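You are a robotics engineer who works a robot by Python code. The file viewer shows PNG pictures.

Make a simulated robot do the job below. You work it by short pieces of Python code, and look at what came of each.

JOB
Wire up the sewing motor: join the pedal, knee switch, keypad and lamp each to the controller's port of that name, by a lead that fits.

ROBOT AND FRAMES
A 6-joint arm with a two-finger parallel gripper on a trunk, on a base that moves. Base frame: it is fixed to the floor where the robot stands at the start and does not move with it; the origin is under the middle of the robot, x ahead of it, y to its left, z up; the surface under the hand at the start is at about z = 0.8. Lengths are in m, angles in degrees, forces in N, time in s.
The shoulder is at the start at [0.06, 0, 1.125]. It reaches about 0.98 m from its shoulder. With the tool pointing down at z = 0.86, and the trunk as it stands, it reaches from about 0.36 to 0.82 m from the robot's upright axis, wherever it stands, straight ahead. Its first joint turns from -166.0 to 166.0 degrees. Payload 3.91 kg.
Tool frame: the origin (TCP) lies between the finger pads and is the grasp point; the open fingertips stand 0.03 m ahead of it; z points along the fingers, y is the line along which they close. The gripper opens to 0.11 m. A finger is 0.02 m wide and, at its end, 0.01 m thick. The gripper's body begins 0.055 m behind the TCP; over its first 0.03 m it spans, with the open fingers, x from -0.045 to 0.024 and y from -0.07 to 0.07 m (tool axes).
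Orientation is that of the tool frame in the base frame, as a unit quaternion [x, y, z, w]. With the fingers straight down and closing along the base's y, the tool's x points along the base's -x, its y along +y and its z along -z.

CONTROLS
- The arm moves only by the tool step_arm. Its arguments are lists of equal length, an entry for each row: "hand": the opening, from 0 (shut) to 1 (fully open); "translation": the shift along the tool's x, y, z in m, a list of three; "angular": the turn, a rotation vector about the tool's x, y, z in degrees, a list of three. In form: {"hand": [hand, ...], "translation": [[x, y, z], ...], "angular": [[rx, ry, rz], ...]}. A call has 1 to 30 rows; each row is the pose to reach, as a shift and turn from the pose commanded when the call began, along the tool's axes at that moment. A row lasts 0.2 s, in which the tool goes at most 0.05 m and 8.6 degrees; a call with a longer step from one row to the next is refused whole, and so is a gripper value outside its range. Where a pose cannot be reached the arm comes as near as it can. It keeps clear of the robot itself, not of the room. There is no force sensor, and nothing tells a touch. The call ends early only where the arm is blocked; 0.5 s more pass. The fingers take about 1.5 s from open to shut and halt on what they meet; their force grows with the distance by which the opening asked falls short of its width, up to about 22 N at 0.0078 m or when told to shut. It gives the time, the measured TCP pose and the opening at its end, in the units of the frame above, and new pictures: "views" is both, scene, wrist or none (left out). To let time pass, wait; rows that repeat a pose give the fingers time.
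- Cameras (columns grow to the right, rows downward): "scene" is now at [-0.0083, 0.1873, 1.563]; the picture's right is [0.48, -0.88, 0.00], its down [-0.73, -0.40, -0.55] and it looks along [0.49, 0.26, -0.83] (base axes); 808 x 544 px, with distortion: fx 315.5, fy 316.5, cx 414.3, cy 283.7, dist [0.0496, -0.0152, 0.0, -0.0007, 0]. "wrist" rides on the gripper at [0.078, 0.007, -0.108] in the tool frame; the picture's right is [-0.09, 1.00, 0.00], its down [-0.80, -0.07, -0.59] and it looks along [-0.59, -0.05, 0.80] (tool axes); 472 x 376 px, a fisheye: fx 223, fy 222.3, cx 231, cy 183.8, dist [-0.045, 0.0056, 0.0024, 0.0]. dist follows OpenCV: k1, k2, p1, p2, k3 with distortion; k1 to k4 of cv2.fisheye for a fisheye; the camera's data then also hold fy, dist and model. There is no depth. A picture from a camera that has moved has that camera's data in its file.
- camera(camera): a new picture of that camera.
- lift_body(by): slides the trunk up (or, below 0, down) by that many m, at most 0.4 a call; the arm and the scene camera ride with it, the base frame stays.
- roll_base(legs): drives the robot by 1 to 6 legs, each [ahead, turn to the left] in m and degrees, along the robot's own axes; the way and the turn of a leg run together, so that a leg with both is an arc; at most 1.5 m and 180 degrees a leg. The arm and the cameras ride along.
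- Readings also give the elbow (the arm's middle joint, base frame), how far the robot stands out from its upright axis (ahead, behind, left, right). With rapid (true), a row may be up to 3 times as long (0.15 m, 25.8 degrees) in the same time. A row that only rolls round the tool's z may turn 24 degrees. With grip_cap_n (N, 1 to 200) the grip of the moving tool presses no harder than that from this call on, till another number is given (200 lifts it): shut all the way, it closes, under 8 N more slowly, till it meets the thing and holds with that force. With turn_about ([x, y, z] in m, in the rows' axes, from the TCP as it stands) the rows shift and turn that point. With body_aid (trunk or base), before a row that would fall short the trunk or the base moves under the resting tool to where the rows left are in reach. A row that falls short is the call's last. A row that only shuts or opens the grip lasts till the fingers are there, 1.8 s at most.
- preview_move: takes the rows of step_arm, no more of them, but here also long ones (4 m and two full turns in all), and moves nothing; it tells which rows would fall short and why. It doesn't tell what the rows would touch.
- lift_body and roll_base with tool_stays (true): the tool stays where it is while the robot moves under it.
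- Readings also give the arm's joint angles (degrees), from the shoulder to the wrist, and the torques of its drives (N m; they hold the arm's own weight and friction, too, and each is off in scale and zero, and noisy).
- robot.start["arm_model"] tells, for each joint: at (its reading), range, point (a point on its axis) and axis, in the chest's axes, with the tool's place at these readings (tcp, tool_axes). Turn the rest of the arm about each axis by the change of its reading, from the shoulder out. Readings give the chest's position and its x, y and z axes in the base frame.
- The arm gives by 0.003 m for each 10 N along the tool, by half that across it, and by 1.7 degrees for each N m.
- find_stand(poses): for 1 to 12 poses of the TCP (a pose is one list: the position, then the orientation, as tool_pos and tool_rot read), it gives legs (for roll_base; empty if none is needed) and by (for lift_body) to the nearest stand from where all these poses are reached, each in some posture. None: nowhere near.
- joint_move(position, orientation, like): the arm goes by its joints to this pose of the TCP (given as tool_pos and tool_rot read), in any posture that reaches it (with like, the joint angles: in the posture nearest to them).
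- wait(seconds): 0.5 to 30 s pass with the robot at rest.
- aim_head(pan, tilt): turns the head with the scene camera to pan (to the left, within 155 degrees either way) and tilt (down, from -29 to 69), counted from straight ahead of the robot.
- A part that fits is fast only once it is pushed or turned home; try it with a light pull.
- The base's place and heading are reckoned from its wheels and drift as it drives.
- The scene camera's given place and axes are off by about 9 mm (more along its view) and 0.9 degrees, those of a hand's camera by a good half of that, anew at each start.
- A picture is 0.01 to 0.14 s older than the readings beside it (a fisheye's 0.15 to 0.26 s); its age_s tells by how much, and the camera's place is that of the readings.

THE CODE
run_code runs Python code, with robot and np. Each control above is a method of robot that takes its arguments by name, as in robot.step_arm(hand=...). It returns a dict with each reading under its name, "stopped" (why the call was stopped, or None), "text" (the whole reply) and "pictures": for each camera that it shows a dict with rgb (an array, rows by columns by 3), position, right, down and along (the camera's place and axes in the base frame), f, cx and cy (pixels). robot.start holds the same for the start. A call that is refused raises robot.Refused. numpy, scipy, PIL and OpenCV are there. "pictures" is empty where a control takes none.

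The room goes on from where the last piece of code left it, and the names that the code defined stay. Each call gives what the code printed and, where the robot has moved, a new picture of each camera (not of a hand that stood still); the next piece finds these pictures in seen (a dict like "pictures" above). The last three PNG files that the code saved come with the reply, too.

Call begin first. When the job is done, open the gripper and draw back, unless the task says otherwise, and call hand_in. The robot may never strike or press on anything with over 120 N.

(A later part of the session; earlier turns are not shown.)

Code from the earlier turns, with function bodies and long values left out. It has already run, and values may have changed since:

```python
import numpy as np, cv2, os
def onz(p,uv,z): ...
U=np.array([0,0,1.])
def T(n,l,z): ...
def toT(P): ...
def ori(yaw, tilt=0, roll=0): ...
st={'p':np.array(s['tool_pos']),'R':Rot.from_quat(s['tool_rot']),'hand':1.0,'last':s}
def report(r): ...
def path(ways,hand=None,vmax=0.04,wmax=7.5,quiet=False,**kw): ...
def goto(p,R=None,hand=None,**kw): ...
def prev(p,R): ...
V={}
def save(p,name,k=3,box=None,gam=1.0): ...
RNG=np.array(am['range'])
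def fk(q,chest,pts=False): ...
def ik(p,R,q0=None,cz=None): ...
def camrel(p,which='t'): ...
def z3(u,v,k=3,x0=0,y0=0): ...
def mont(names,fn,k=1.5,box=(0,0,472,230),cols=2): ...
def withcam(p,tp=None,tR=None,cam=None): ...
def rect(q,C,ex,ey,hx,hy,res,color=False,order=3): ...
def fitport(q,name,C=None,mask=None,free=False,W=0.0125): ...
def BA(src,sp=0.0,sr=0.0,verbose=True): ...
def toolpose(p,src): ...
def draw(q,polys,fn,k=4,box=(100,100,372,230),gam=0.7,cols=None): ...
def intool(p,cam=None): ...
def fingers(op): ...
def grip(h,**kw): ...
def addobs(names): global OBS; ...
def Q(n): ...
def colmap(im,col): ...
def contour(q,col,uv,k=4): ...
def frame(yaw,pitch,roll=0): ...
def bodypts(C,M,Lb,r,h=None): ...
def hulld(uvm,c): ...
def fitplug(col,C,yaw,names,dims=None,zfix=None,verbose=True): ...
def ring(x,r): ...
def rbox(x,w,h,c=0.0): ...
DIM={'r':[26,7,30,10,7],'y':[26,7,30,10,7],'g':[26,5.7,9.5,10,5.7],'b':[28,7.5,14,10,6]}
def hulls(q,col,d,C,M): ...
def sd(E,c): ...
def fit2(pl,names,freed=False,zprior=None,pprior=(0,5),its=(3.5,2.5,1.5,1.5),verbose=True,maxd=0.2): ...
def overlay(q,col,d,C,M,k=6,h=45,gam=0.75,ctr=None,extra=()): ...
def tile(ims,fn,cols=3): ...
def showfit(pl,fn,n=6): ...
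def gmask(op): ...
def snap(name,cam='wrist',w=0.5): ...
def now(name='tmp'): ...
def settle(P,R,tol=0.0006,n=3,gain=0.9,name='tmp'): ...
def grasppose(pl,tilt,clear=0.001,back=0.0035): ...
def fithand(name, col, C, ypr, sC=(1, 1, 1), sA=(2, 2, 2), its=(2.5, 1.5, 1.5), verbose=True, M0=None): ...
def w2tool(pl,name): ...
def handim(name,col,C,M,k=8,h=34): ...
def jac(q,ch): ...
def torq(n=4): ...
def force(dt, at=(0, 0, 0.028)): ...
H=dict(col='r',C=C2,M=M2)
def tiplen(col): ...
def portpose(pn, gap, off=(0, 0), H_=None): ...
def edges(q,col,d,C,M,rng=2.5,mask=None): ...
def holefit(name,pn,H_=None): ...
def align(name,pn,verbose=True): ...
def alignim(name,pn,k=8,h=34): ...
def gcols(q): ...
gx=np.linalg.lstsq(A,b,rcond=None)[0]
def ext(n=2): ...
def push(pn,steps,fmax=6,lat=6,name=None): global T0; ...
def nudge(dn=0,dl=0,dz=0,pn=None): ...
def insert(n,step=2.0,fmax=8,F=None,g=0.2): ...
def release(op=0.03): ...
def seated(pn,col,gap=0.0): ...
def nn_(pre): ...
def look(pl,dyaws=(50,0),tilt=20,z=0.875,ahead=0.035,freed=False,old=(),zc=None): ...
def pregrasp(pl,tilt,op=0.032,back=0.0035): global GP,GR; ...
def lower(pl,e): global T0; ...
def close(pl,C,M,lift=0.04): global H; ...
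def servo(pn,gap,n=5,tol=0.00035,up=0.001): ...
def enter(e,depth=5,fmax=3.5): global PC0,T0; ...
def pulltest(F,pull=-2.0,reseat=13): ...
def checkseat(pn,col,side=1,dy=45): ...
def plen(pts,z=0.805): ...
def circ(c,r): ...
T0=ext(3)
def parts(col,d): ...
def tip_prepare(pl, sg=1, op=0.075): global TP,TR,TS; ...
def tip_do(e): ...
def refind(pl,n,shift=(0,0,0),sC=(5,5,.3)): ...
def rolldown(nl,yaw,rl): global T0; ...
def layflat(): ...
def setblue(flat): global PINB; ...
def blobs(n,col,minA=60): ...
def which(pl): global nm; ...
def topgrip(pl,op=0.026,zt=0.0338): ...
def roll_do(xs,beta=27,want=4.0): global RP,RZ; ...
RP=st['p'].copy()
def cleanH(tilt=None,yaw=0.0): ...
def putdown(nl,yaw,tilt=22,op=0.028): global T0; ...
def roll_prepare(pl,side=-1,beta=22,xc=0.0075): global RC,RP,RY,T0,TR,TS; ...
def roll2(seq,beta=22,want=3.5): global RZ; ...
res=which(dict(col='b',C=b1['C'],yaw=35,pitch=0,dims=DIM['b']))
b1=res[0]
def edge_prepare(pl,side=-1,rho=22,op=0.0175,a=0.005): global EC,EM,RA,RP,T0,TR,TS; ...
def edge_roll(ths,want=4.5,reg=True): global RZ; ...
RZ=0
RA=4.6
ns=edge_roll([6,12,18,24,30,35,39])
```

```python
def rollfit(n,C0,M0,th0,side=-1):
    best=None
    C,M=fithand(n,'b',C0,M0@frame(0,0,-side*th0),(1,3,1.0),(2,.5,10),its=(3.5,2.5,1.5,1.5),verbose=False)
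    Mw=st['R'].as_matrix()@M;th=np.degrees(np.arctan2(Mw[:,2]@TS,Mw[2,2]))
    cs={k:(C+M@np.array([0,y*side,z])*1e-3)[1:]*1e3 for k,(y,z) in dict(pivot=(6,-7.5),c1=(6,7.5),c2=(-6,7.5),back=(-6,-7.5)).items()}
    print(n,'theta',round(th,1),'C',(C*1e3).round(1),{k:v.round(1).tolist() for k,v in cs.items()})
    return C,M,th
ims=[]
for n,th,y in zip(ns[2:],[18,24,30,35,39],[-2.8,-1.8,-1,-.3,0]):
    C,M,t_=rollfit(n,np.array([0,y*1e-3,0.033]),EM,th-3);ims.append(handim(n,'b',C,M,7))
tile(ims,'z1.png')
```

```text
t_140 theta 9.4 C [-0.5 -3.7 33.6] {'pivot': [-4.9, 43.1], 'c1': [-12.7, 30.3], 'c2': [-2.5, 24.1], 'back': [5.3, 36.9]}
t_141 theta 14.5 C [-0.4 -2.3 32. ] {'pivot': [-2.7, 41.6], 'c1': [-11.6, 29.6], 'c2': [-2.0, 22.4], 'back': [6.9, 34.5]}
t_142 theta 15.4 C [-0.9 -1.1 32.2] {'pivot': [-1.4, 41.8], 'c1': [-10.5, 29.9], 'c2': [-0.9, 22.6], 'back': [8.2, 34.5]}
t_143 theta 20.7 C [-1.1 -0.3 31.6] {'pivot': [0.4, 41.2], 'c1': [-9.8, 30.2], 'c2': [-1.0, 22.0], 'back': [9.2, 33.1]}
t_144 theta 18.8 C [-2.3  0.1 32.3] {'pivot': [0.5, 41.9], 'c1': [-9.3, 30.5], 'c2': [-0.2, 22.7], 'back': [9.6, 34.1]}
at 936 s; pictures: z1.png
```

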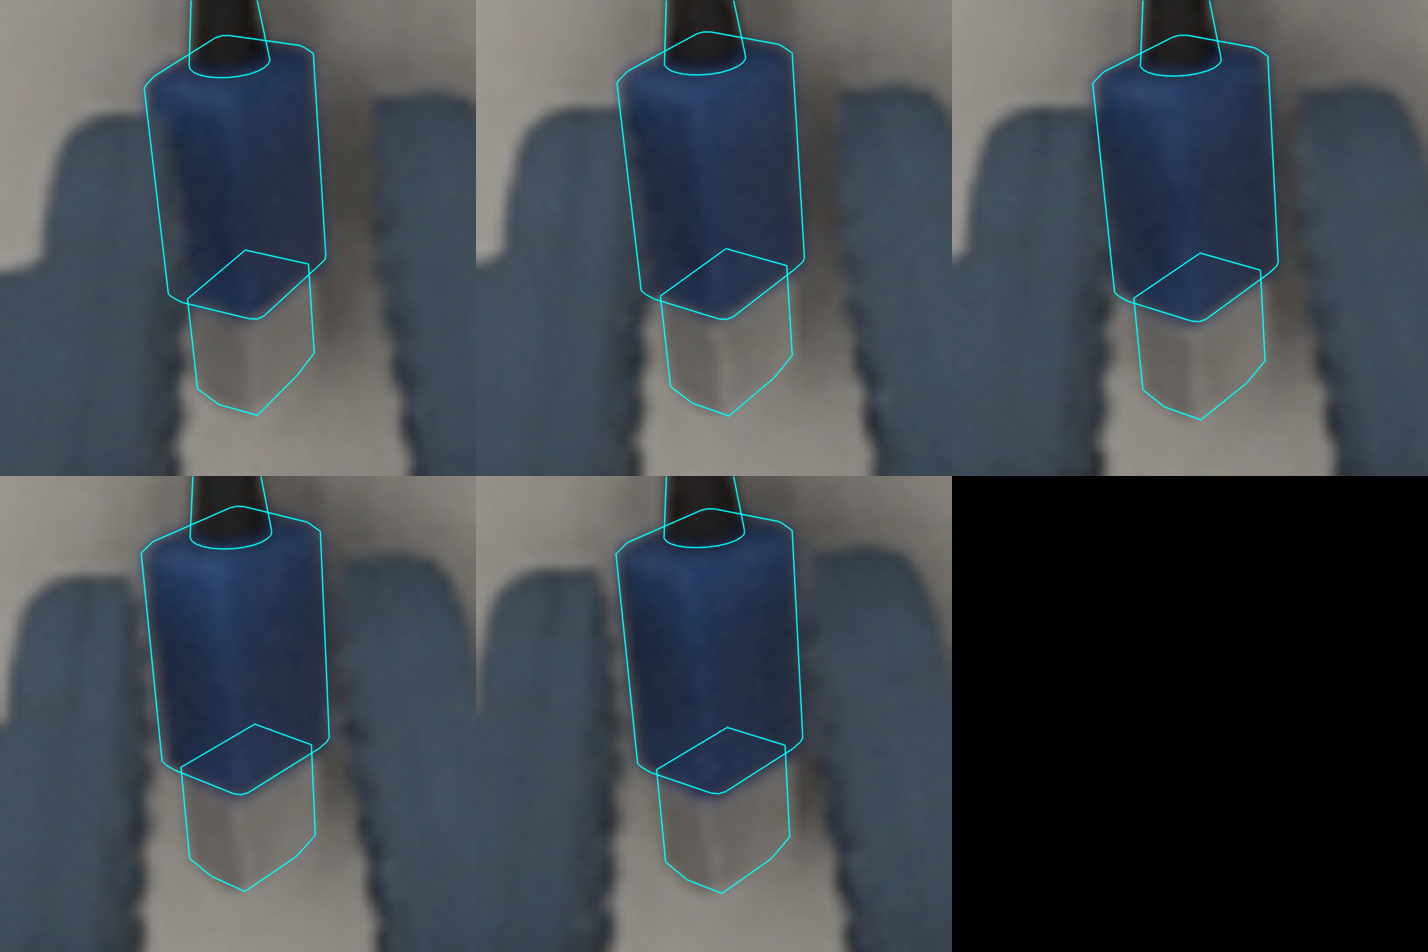

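```python
goto(st['p']-TS*0.004+U*0.003,vmax=0.002,quiet=True);goto(st['p']-TS*0.006+U*0.014,vmax=0.006,quiet=True)
n=nn_('t');snap(n);b1,C,M=refind(b1,n,sC=(3,3,.3))
ims=edge_prepare(b1,a=0.0055)
def edge_fast(th_end,rz=0.0,nrow=5):
    P=[]
    for th in np.linspace(0,th_end,nrow+1)[1:]:
        t=np.radians(th);dx=15*np.sin(t)-RA*np.cos(t)+RA;dz=15*np.cos(t)+RA*np.sin(t)-15
        P.append((RP+TS*dx*1e-3+U*(dz+rz)*1e-3,TR))
    r=path(P,quiet=True,views='wrist');n=nn_('t');snap(n,w=0);print(force(np.array(r['joint torques'])-gcols(r['joint angles'])@gx[:4]-T0).round(1));return n
n=edge_fast(45,-0.2,4)
C,M,t_=rollfit(n,np.array([0,0,0.032]),EM,35);tile(ims[1:]+[handim(n,'b',C,M,7,40)],'z1.png',2);save(V[n],'z2.png',9,(195,105,280,190),0.7)
```

```text
inhand t_145 C [-0.2 -0.4 47.5] axis yaw 1.5 tilt -0.6 delta [-0.03 -0.35 -0.61  1.66 -0.02 -0.67] n [59, 18, 21] rms 0.58
[ 0.573  -0.2757  0.8101] 35.31680393818484
(array([-33.,  39.,   0.,  96., -30.,  48.,  18.]), np.float64(0.0))
inhand t_146 C [ 1.  -2.7 46.9] axis yaw 0.1 tilt -0.1 delta [-0.11 -0.33 -1.03  0.1   0.   -0.81] n [44, 20, 27] rms 0.87
edge to target (along, lean, up) [ -1.    1.7 -12.2]
inhand t_147 C [ 1.2 -4.2 40.1] axis yaw 0.3 tilt -0.1 delta [ 0.11 -0.6  -1.08  0.25 -0.   -0.14] n [40, 21, 18] rms 0.85
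edge to target (along, lean, up) [-1.2  0.6 -5.3]
inhand t_148 C [-0.8 -4.8 37.1] axis yaw 0.1 tilt -0.1 delta [ 0.02  0.28 -0.71  0.1   0.04 -0.93] n [38, 18, 17] rms 0.7
edge to target (along, lean, up) [ 0.8 -0.  -2.3]
5 [ 0.8 -0.  -4.8]
inhand t_149 C [-0.1 -6.  33.8] axis yaw -0.0 tilt -0.0 delta [ 0.4  -0.76 -0.1  -0.17  0.03 -0.94] n [36, 18, 17] rms 0.65
contact a 5.3324901313933255 dz 1.1541635347803343
[ 0.2 -0.3 -0.3]
t_150 theta -0.9 C [ 0.2  2.  29. ] {'pivot': [-0.8, 38.2], 'c1': [-6.2, 24.2], 'c2': [4.9, 19.9], 'back': [10.3, 33.9]}
at 956 s; pictures: scene, wrist, z1.png, z2.png
```

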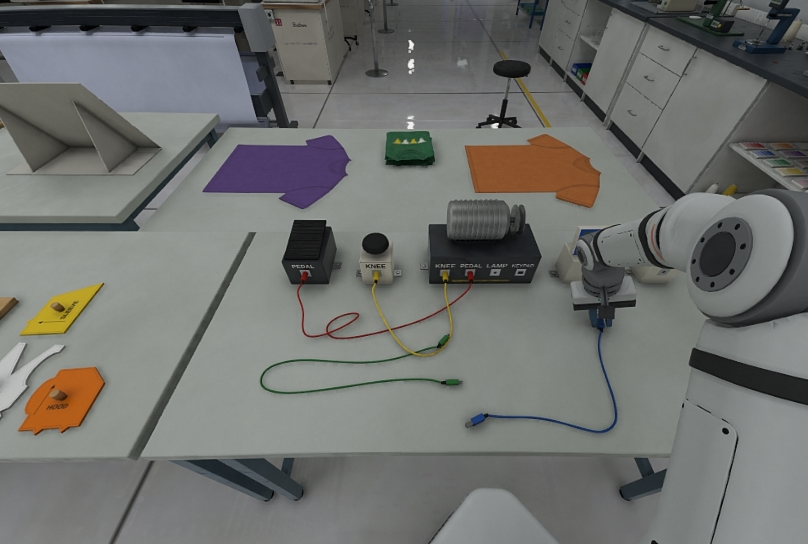

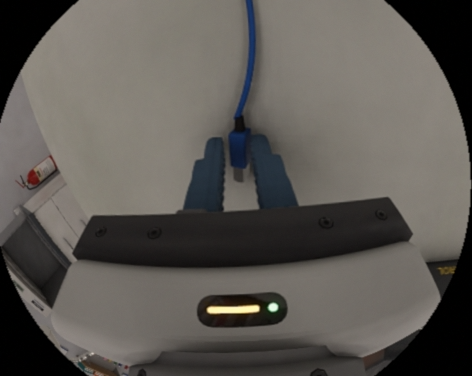

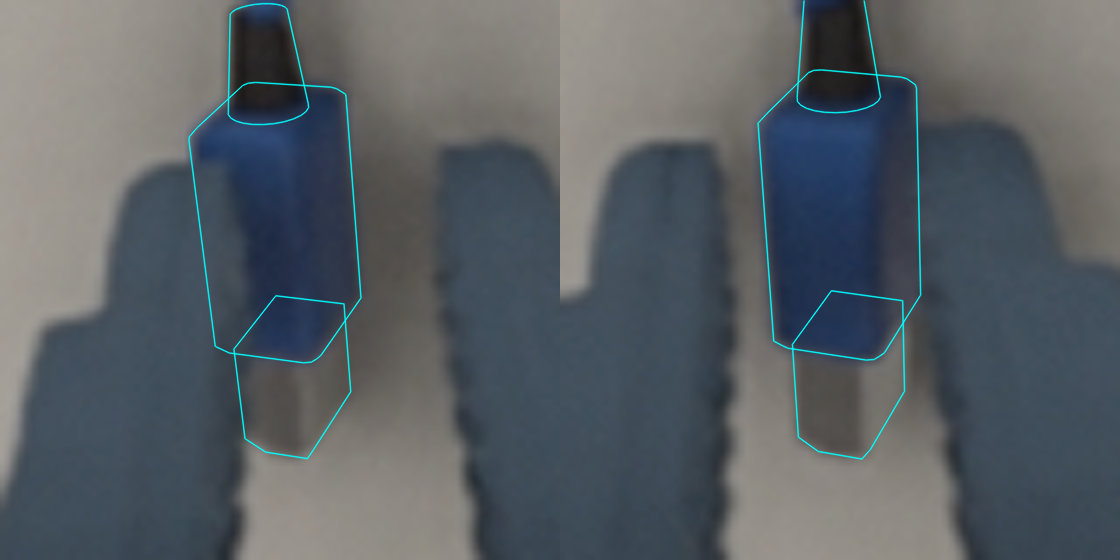

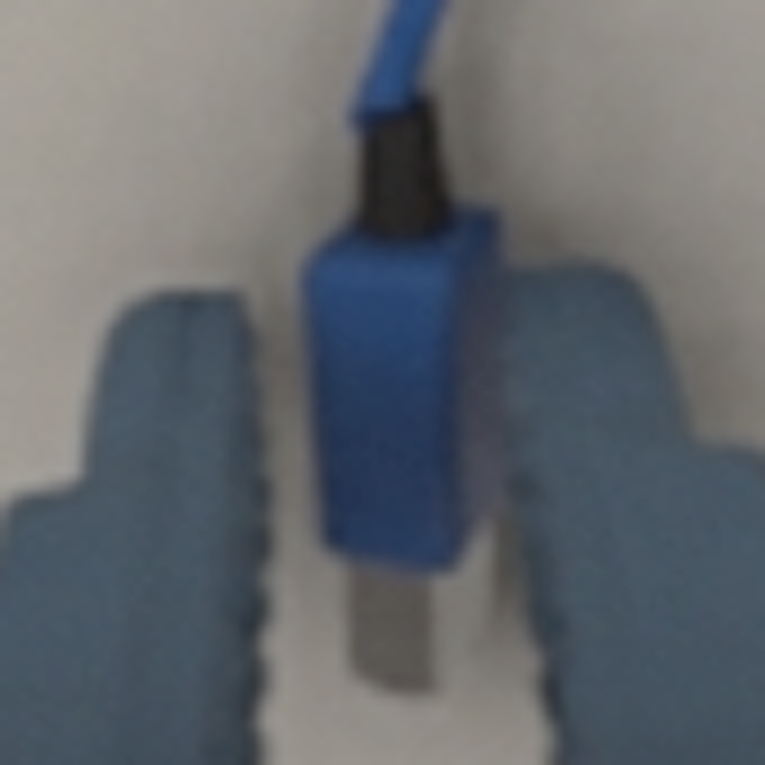

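```python
grip(0.028/0.11) if False else None
goto(st['p']-st['R'].apply([0,0,0.02]),vmax=0.005,quiet=True);goto(st['p']+U*0.035,vmax=0.012,quiet=True)
Sx=seen['scene'];c=onz(Sx,(477.5,420),0.81)[0];t=onz(Sx,(466,425.5),0.81)[0];yw=np.degrees(np.arctan2(*(t-c)[[1,0]]));print(toT(c),yw)
b2=dict(col='b',C=c,yaw=yw,pitch=0,dims=DIM['b'])
path([(T(0.48,-0.1,0.90),ori(80,8)),(T(0.40,0.05,0.885),ori(100,8))],hand=1.0);grip(1.0);n1=nn_('v');snap(n1)
goto(T(0.345,0.07,0.88),ori(yw,12));n2=nn_('v');snap(n2)
setblue(0);b2['C']=min([onz(Q(n2),u,0.81)[0] for u in blobs(n2,'b')],key=lambda x:np.linalg.norm(x-c))
b2=fit2(b2,[n1,n2],zprior=(0.8102,0.0005),pprior=(0,1),its=(6,4,2.5,1.5,1.5));showfit(b2,'z1.png')
```

```text
[0.3543 0.035  0.81  ] 159.4255449846721
t 961.0 T [0.4027 0.0488 0.8849] err mm [ 2.7 -1.2 -0.1] rot [-0.26 -0.25 -0.27] open 0.1099 J [-58.6, 9.3, 0.0, 134.6, 9.8, 30.3, -49.5] stop None
t 963.8 T [0.348  0.0705 0.8798] err mm [ 3.   0.5 -0.2] rot [ 0.01 -0.2   0.17] open 0.1099 J [-60.0, 8.2, 0.0, 138.1, 19.7, 37.3, -115.8] stop None
b [0.3554 0.0349 0.8098] ypr [160.8  -1.6   0. ] dims [24.5   5.76 13.6  10.    7.2 ] rms 0.69 ['v_151', 'v_152'] shift 0.1
at 964 s; pictures: scene, wrist, z1.png
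```

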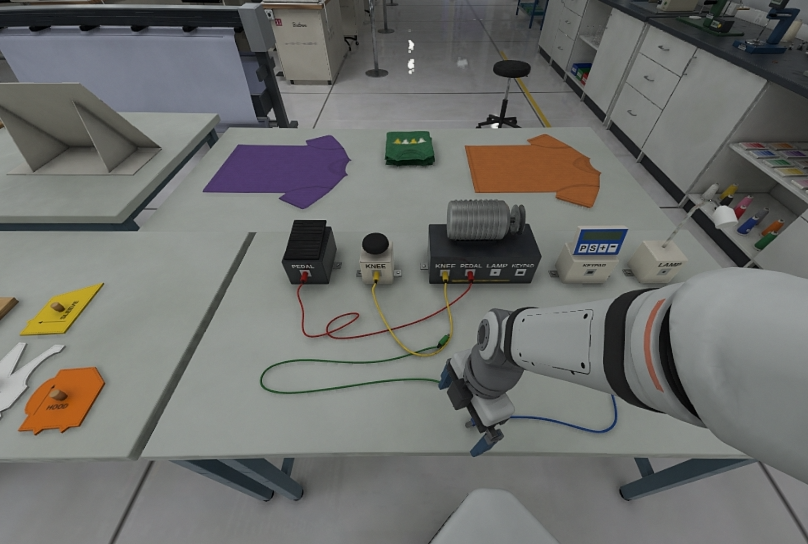

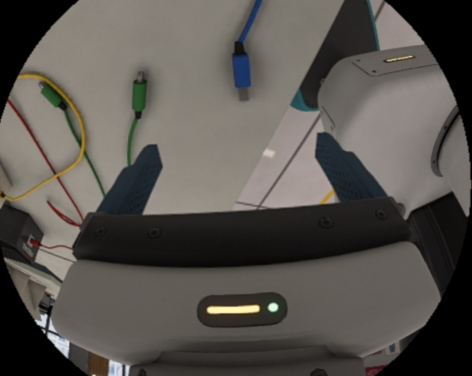

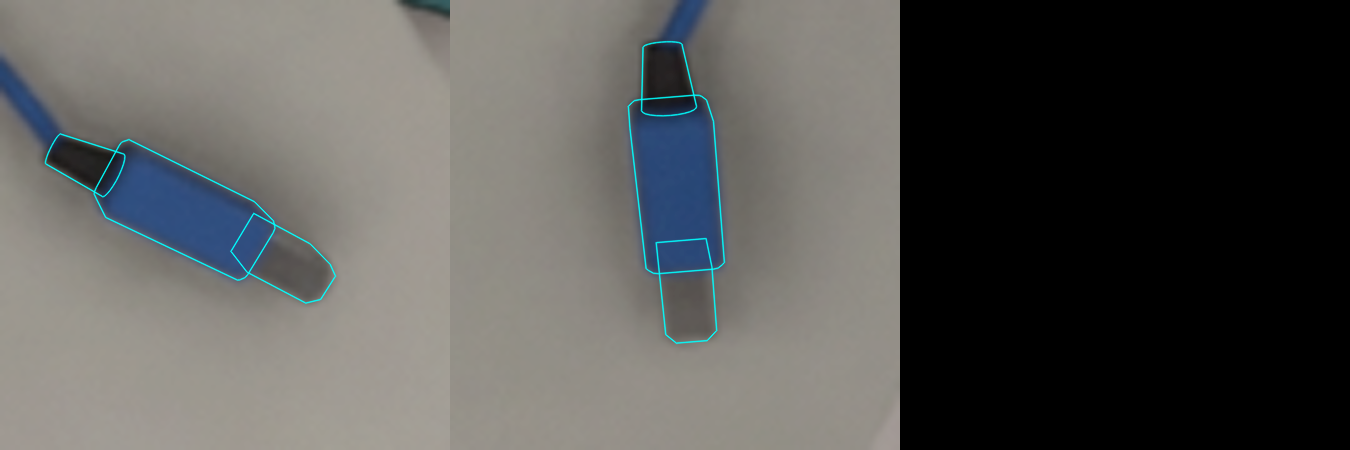

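```python
import inspect
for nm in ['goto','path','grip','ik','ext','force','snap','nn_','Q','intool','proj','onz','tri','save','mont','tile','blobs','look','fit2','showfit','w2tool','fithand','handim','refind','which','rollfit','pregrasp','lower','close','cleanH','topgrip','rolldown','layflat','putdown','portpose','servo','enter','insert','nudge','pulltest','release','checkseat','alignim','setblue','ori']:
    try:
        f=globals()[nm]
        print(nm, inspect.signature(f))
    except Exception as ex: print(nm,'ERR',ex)
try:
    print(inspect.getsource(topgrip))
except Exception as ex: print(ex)
print(b1); print(b2); print(DIM)
r=robot.camera(camera='scene'); 
from PIL import Image
Image.fromarray(r['pictures']['scene']['rgb']).resize((1616,1088),Image.LANCZOS).save('s.png')
r=robot.camera(camera='wrist'); 
Image.fromarray(r['pictures']['wrist']['rgb']).resize((944,752),Image.LANCZOS).save('w.png')
print(r['text'])
```

```text
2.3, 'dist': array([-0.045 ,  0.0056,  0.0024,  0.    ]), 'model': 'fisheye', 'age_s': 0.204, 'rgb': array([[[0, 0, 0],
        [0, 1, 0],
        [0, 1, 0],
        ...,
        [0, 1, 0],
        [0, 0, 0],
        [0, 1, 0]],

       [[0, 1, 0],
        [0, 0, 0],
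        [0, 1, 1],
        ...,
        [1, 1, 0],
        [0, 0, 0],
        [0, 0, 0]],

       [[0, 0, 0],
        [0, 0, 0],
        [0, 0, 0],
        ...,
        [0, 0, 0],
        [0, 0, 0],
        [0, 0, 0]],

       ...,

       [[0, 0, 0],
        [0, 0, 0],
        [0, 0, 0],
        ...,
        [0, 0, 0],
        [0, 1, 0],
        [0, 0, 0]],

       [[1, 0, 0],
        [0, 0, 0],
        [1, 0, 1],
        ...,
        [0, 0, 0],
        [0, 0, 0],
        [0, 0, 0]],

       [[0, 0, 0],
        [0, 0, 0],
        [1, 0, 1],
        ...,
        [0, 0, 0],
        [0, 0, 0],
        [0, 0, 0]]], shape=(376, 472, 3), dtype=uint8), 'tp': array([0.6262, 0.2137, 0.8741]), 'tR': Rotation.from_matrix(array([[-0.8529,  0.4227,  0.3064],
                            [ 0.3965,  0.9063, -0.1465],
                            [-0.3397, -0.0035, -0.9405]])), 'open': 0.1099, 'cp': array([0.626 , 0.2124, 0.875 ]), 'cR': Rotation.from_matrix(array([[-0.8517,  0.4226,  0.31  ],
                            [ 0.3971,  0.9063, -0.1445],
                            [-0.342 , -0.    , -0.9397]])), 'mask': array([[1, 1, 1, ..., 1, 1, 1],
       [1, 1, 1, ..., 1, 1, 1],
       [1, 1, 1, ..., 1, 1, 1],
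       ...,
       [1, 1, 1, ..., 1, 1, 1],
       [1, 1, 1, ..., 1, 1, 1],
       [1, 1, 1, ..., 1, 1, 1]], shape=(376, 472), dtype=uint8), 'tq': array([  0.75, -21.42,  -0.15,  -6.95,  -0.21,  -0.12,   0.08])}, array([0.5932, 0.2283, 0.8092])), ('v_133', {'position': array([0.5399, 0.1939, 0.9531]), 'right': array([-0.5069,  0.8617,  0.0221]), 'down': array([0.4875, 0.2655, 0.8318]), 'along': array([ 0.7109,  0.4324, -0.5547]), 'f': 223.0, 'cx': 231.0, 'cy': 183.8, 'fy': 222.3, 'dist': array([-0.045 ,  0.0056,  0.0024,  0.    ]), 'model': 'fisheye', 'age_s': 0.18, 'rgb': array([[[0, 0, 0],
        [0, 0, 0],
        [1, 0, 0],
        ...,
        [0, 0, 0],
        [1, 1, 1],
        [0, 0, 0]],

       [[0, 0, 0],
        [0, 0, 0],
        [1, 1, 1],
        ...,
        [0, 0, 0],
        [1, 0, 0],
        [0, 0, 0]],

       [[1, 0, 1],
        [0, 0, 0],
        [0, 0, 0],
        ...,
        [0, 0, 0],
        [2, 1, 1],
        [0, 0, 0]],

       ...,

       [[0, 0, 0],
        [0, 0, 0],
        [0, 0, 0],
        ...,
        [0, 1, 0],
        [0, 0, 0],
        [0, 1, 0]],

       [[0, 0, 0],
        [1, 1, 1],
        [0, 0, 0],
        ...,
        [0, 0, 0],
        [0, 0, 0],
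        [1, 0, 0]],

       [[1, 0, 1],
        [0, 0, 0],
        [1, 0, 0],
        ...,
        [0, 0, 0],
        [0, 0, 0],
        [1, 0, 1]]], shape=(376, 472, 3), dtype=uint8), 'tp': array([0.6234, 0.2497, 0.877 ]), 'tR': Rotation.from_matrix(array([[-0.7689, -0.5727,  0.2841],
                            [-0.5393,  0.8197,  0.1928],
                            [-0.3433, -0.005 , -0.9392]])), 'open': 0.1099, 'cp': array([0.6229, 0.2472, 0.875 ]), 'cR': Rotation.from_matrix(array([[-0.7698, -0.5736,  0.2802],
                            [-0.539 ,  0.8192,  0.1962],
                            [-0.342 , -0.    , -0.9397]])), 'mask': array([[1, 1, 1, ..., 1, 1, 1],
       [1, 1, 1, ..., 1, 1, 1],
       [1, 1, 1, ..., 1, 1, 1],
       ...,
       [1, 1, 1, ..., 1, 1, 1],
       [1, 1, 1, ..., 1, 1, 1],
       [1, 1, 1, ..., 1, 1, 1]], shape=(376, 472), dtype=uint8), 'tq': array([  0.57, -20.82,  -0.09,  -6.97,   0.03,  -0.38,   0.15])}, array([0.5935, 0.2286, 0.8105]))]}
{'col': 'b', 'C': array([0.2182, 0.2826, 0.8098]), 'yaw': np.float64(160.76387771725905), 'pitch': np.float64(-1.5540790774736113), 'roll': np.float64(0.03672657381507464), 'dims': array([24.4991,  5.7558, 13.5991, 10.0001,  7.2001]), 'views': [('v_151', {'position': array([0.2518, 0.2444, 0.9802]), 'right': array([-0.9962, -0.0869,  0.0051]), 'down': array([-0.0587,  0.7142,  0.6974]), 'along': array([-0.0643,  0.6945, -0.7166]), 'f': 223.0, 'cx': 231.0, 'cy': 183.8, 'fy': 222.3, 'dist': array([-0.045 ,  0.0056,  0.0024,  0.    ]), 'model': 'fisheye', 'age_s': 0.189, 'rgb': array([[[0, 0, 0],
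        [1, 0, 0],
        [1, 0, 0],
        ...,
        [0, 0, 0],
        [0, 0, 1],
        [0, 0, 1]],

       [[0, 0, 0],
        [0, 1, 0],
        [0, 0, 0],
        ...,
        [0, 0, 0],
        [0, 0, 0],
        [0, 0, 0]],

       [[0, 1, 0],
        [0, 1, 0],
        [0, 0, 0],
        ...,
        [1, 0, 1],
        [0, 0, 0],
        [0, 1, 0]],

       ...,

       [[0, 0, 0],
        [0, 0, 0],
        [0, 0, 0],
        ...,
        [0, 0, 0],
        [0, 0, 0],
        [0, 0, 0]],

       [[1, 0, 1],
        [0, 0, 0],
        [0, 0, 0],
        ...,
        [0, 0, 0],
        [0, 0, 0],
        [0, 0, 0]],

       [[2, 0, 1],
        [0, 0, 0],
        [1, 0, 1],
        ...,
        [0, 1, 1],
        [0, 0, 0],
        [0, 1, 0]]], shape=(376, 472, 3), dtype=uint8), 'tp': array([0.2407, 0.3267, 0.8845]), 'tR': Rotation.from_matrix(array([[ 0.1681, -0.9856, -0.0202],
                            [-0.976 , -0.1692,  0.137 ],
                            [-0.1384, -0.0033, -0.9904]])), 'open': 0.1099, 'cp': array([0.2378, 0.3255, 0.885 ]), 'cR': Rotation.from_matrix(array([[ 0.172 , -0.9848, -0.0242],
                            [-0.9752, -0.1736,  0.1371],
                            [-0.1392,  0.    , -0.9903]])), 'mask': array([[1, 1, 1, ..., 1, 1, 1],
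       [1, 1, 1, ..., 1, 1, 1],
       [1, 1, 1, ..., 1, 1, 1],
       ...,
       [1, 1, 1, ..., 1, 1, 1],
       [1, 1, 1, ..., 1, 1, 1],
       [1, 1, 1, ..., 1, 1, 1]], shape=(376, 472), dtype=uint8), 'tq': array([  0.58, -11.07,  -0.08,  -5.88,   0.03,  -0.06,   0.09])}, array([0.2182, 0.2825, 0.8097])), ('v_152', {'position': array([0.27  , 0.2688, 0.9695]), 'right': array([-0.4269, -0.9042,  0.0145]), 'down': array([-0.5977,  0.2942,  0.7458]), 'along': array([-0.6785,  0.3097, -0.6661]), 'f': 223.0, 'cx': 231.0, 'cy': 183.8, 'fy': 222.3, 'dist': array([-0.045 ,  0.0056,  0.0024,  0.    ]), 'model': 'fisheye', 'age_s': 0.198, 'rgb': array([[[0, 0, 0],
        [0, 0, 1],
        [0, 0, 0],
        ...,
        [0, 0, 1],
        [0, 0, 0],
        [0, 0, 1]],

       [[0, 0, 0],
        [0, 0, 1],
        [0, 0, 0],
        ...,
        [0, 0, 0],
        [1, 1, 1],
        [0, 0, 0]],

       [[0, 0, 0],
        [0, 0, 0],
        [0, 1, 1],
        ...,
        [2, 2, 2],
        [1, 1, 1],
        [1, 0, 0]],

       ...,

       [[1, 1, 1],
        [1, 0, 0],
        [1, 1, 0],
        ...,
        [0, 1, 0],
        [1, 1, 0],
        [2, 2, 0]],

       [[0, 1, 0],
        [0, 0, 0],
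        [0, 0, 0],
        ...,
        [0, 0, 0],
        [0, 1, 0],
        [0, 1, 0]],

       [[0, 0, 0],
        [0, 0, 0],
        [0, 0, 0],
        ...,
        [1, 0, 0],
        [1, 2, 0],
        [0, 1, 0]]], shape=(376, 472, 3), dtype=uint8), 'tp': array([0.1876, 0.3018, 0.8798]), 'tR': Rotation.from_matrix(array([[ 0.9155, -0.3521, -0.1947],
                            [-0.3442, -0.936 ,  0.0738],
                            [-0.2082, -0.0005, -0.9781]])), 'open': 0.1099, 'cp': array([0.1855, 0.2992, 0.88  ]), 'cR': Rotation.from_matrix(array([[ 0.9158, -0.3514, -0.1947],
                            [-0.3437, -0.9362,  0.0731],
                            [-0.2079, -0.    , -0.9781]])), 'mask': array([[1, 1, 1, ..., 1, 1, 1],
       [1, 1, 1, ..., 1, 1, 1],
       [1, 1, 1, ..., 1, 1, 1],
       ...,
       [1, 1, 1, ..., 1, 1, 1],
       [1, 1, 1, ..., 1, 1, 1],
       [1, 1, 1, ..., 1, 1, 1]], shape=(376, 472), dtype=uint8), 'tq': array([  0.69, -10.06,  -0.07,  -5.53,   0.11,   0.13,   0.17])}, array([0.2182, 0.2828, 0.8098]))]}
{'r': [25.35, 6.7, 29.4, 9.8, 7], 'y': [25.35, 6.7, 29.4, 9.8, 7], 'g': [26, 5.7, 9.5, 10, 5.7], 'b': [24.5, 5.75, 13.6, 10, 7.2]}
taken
at 964 s; pictures: s.png, w.png
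```

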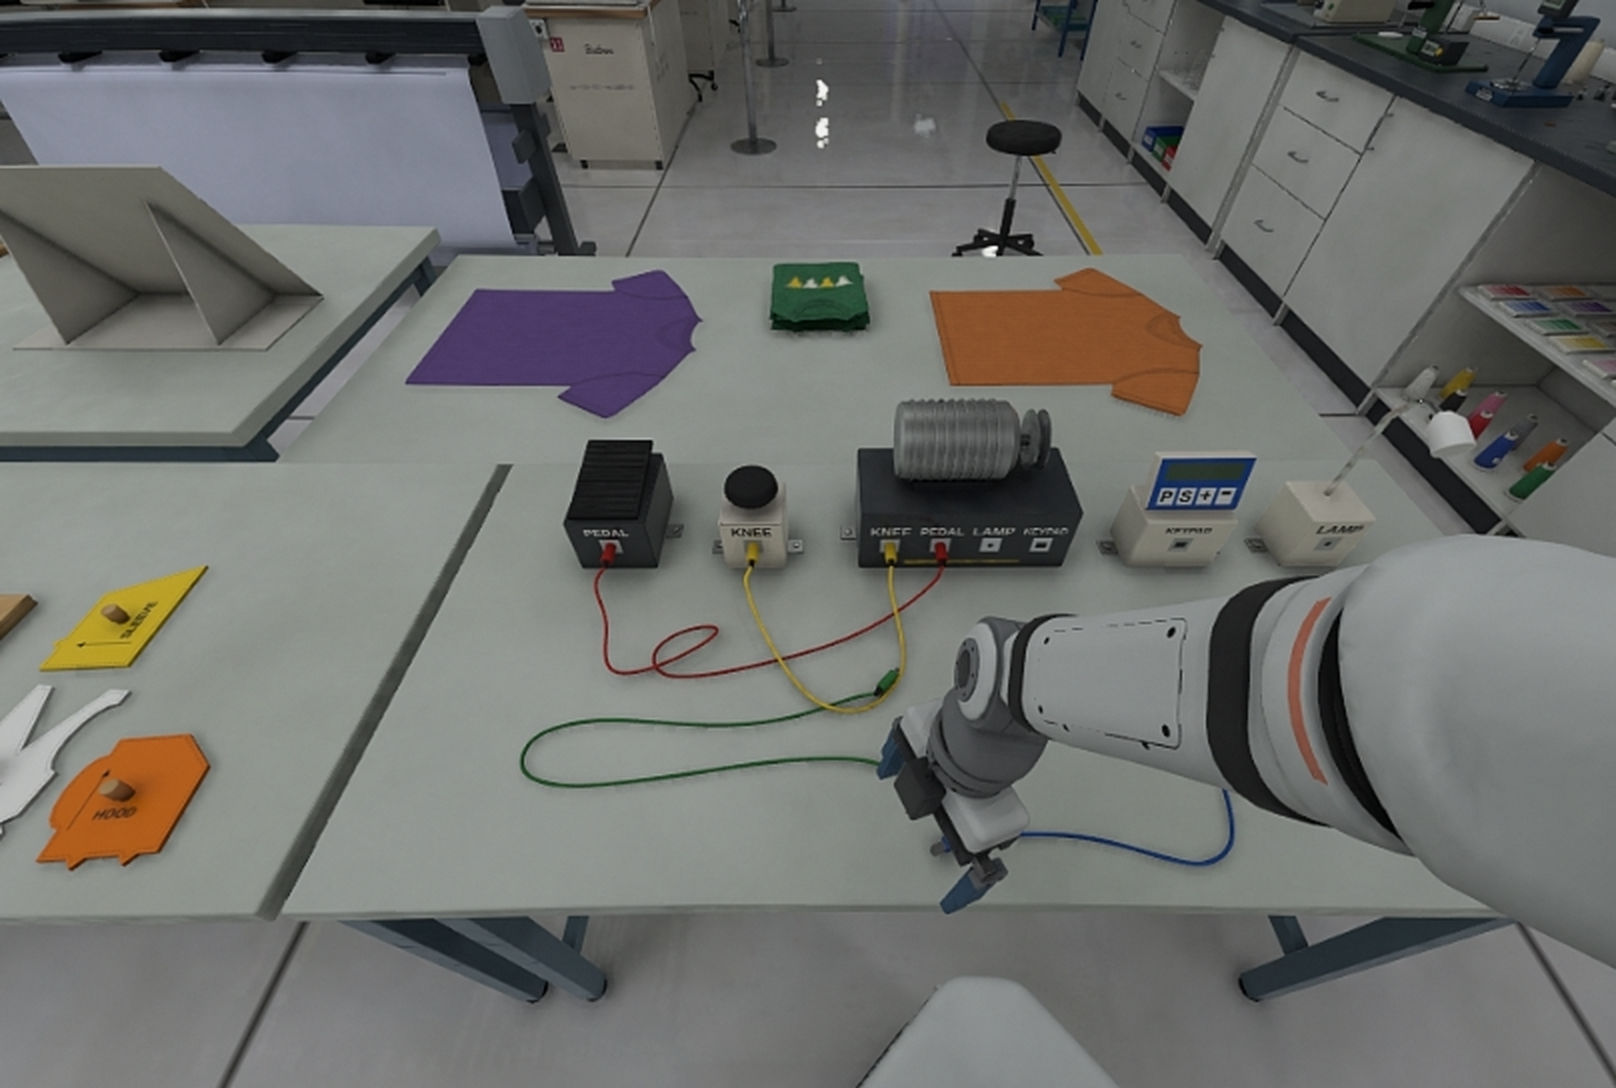

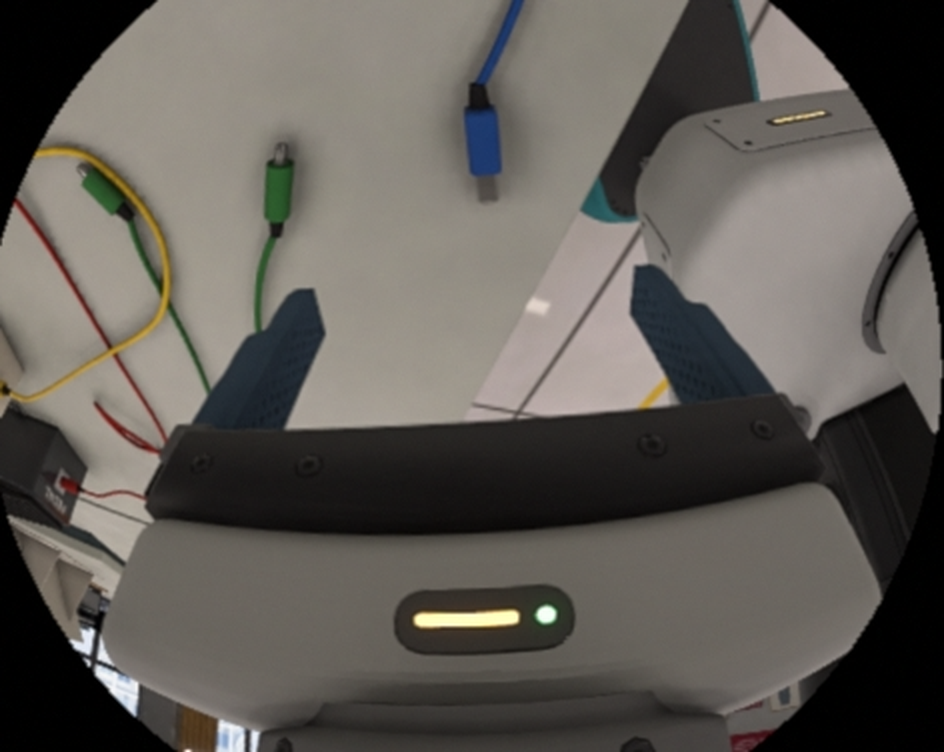

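```python
setblue(0); b2['pitch']=0; b2['roll']=0
print(toT(b2['C']),b2['yaw'], st['last']['joint angles'], RNG)
q=None
for P,R in [(T(0.3554,0.035,0.84),ori(160.8,0)),(T(0.40,-0.02,0.87),ori(130,0)),(T(0.46,-0.10,0.87),ori(90,0)),(T(0.53,-0.17,0.87),ori(46.7,0)),(T(0.53,-0.15,0.84),ori(46.7,0,-52))]:
    q,e=ik(P,R,q);print(q,e)
q=None
for P,R in [(T(0.57,-0.276,0.84),ori(35,0)),(T(0.45,-0.35,0.86),ori(0,0)),(T(0.306,-0.40,0.84),ori(-43.3,0)),(T(0.29,-0.40,0.9),ori(-43.3,0,30)),(T(0.27,-0.40,0.9),ori(-43.3,0,60)),(T(0.25,-0.40,0.9),ori(-43.3,0,90)),(T(0.275,-0.40,0.81),ori(-43.3,0,90))]:
    q,e=ik(P,R,q);print(q,e)
```

```text
[0.3554 0.0349 0.8098] 160.76387771725905 [-59.9, 8.2, 0.0, 138.0, 19.7, 37.4, -115.7] [[-164.  164.]
 [ -84.  118.]
 [   0.    0.]
 [   2.  147.]
 [-164.  164.]
 [-115.  115.]
 [-172.  172.]]
[ -61.   13.    0.  141.    0.   26. -100.] 0.0
[-51.  12.   0. 134.   0.  34. -79.] 0.0
[-39.  19.   0. 123.   0.  38. -51.] 0.0
[-32.  28.   0. 108.  -0.  44. -14.] 0.0
[-53.  38.   0. 112. -64.  61.  56.] 0.0
[-23.  39.   0.  94.   0.  48. -12.] 0.0
[-10.  29.   0. 107.  -0.  43.  10.] 0.0
[  7.  25.   0. 120.  -0.  35.  37.] 0.0
[ 21.  15.   0. 129.  53.  36. -21.] 0.0
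[ 35.  23.   0. 136.  85.  59. -65.] 0.0
[ 43.  39.   0. 135.  91.  90. -84.] 0.0
[ 39.  54.   0. 130.  95.  90. -94.] 0.0
at 964 s; pictures: none, as the robot has not moved
```

```python
ims=topgrip(b2); tile(ims,'z.png',3)
```

```text
[ 0.6  2.  42. ]
inhand g_153 C [-0.3  1.7 42.5] axis yaw -0.1 tilt 0.0 delta [ 0.91 -0.35 -0.53 -0.22  0.04 -0.07] n [65, 20, 26] rms 0.81
corr [-1.7 -0.4 -0.4]
inhand g_154 C [-0.1  0.4 34.7] axis yaw 0.3 tilt 0.0 delta [ 0.73 -0.02 -0.74  0.14 -0.02 -0.06] n [61, 22, 27] rms 0.81
inhand g_155 C [ 0.2  0.5 32.8] axis yaw 0.2 tilt -0.1 delta [ 0.39  0.51  0.22  0.05  0.15 -0.08] n [62, 20, 27] rms 0.72
inhand g_156 C [-0.1  0.5 33.2] axis yaw 0.2 tilt -0.1 delta [ 0.71  0.47 -0.19  0.02  0.09 -0.21] n [63, 21, 27] rms 0.81
inhand g_157 C [-0.1  0.5 34.7] axis yaw 0.2 tilt 0.1 delta [ 0.42 -0.28 -0.68  0.11 -0.04  0.23] n [60, 22, 27] rms 0.87
inhand g_158 C [-0.2  0.6 34.8] axis yaw 0.3 tilt 0.1 delta [ 0.52 -0.22 -0.89  0.13 -0.05  0.12] n [61, 22, 27] rms 0.98
opening 0.011
inhand g_159 C [-0.4  0.  35. ] axis yaw -0.3 tilt -3.5 delta [ 0.24  0.04 -0.14 -0.51  3.63 -0.63] n [19, 19, 26] rms 0.84
opening 0.011
inhand g_160 C [-0.4  0.  35.1] axis yaw -0.4 tilt -4.3 delta [ 0.01 -0.   -0.16 -0.12  0.72 -0.04] n [17, 20, 28] rms 0.84
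at 976 s; pictures: scene, wrist, z.png
```

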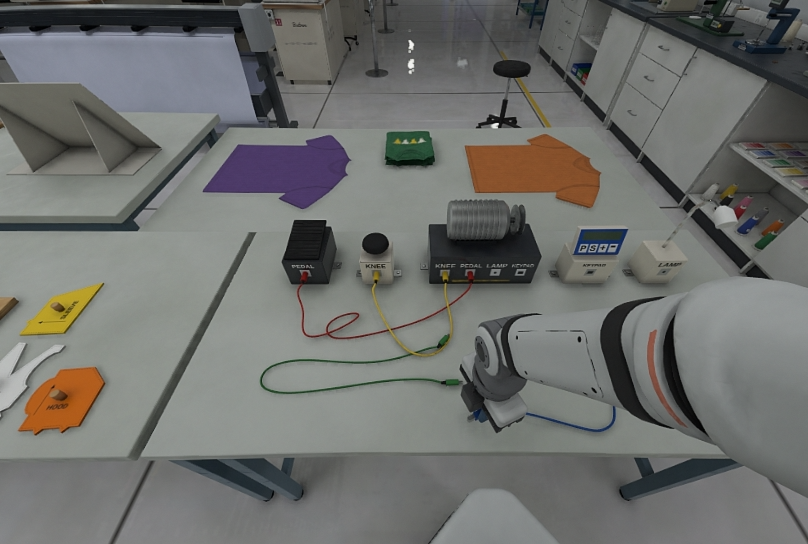

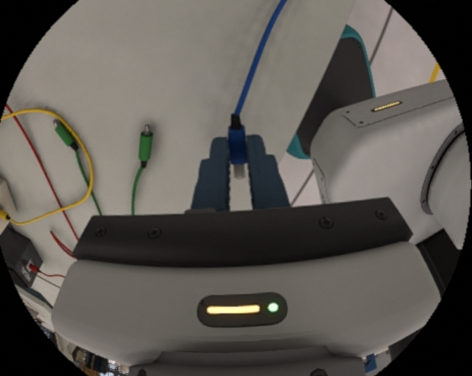

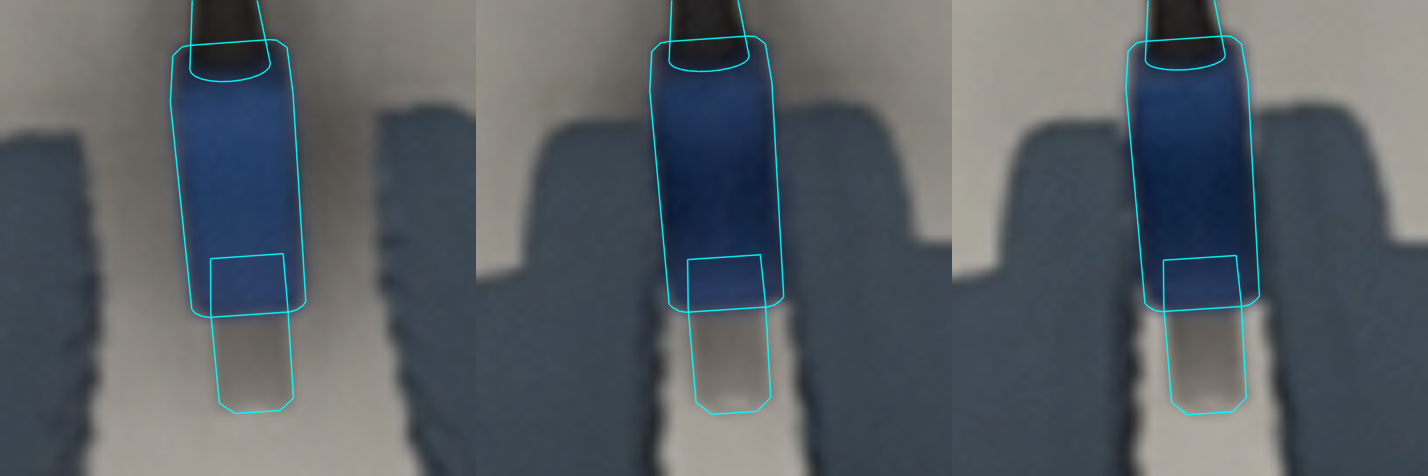

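```python
cleanH(0,0)
z=st['p'][2];print(z)
path([(T(0.40,-0.02,z),ori(130,0)),(T(0.46,-0.10,z),ori(90,0)),(T(0.53,-0.16,z),ori(46.7,0))],vmax=0.015,wmax=5)
n=nn_('g');snap(n);C,M=fithand(n,'b',H['C'],H['M'],(.5,.5,.3),(2,1.5,2));tile([handim(n,'b',C,M,7)],'z.png',1)
```

```text
0.8730008348544009
t 981.0 T [ 0.5324 -0.1585  0.8727] err mm [ 2.4  1.5 -0.3] rot [-0.26 -0.01  0.18] open 0.011 J [-33.6, 27.3, 0.0, 108.1, -0.3, 44.7, -12.9] stop None
inhand g_161 C [-0.5 -0.  35.2] axis yaw -0.4 tilt -4.0 delta [ 0.03 -0.05 -0.06 -0.39  4.03 -0.01] n [17, 20, 25] rms 1.0
at 981 s; pictures: scene, wrist, z.png
```

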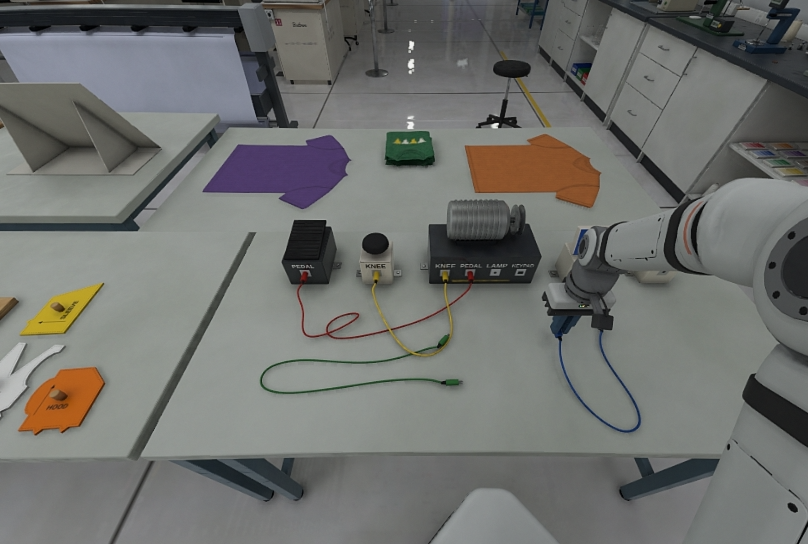

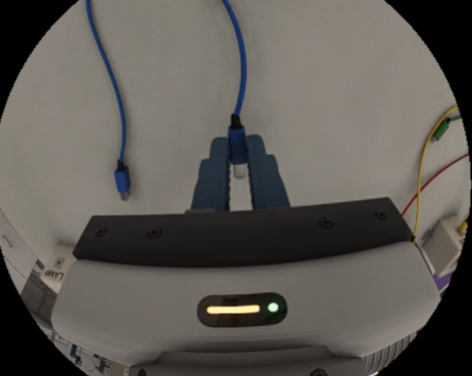

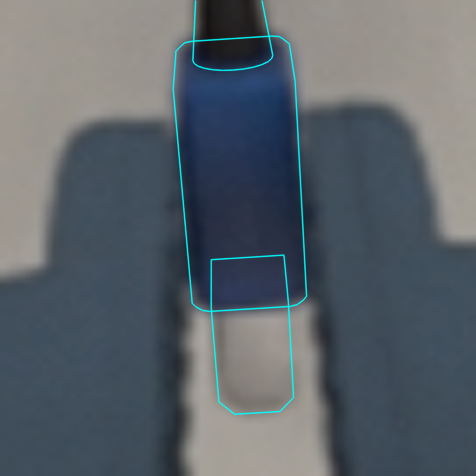

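```python
rolldown((0.53,-0.165),46.7,-52)
c,ns=layflat()
mont(ns,'z.png',k=3,box=(160,80,320,220),cols=3)
print(toT(c))
```

```text
t 984.1 T [ 0.5323 -0.1364  0.8761] err mm [2.7 1.  1.1] rot [-0.05  0.04  0.08] open 0.011 J [-54.8, 34.1, 0.0, 111.7, -60.9, 63.5, 51.6] stop None
0.842 [-0.   0.2  0.2]
0.839 [-0.  -0.  -0.1]
0.836 [-0.  -0.1 -0.1]
0.835 [ 0.   0.  -0.1]
0.834 [ 0.1  0.  -0. ]
0.833 [ 0.1 -0.  -0.1]
0.832 [ 0.   0.  -0.1]
0.831 [ 0. -0.  0.]
0.83 [-0.2 -0.4 -1.1]
0.829 [ 0.1  0.1 -3.5]
[-0.3183  3.0709 -7.5182]
[ 0.5307 -0.1638  0.8093]
at 1010 s; pictures: scene, wrist, z.png
```

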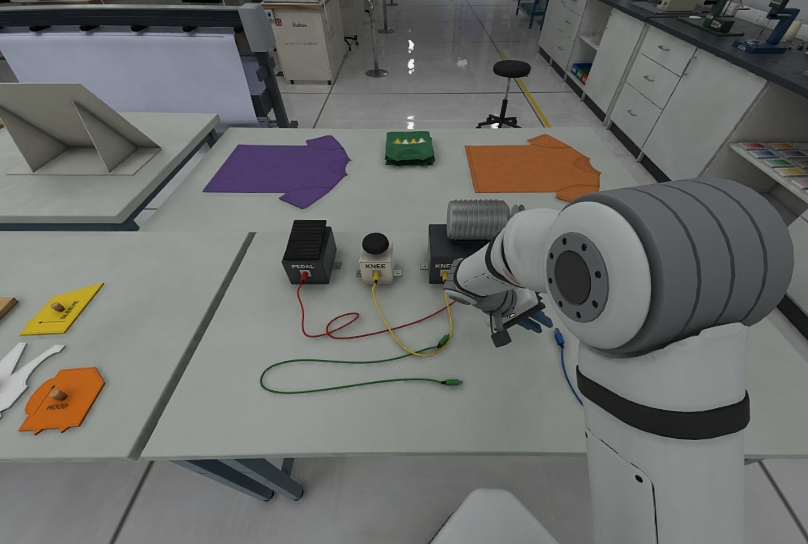

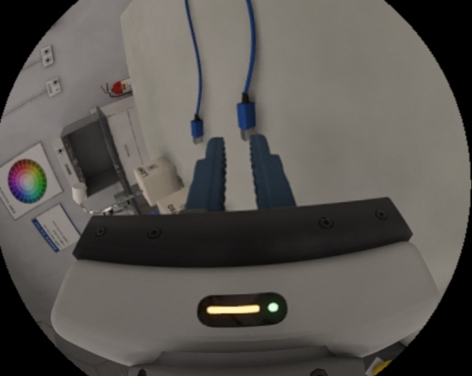

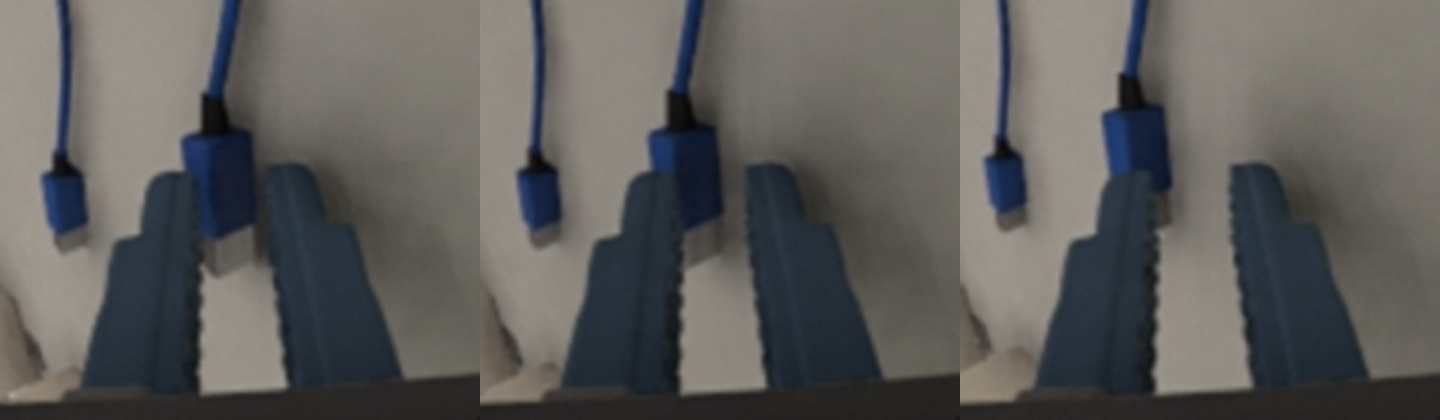

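```python
b2['C']=c.copy();b2['C'][2]=0.8098;b2['yaw']=46.7
goto(st['p']+U*0.02,quiet=True)
out=which(b2)
```

```text
b [ 0.5302 -0.173   0.8101] ypr [47.6  0.2  0. ] dims [24.5   5.74 13.6  10.    7.2 ] rms 0.76 ['v_165', 'v_166'] shift 0.3
b [ 0.5308 -0.1733  0.8087] ypr [48.8  2.2 -2.9] dims [24.5   6.5  13.6  10.    5.75] rms 4.83 ['v_165', 'v_166'] shift 0.9
at 1019 s; pictures: scene, wrist, z0.png, z1.png
```

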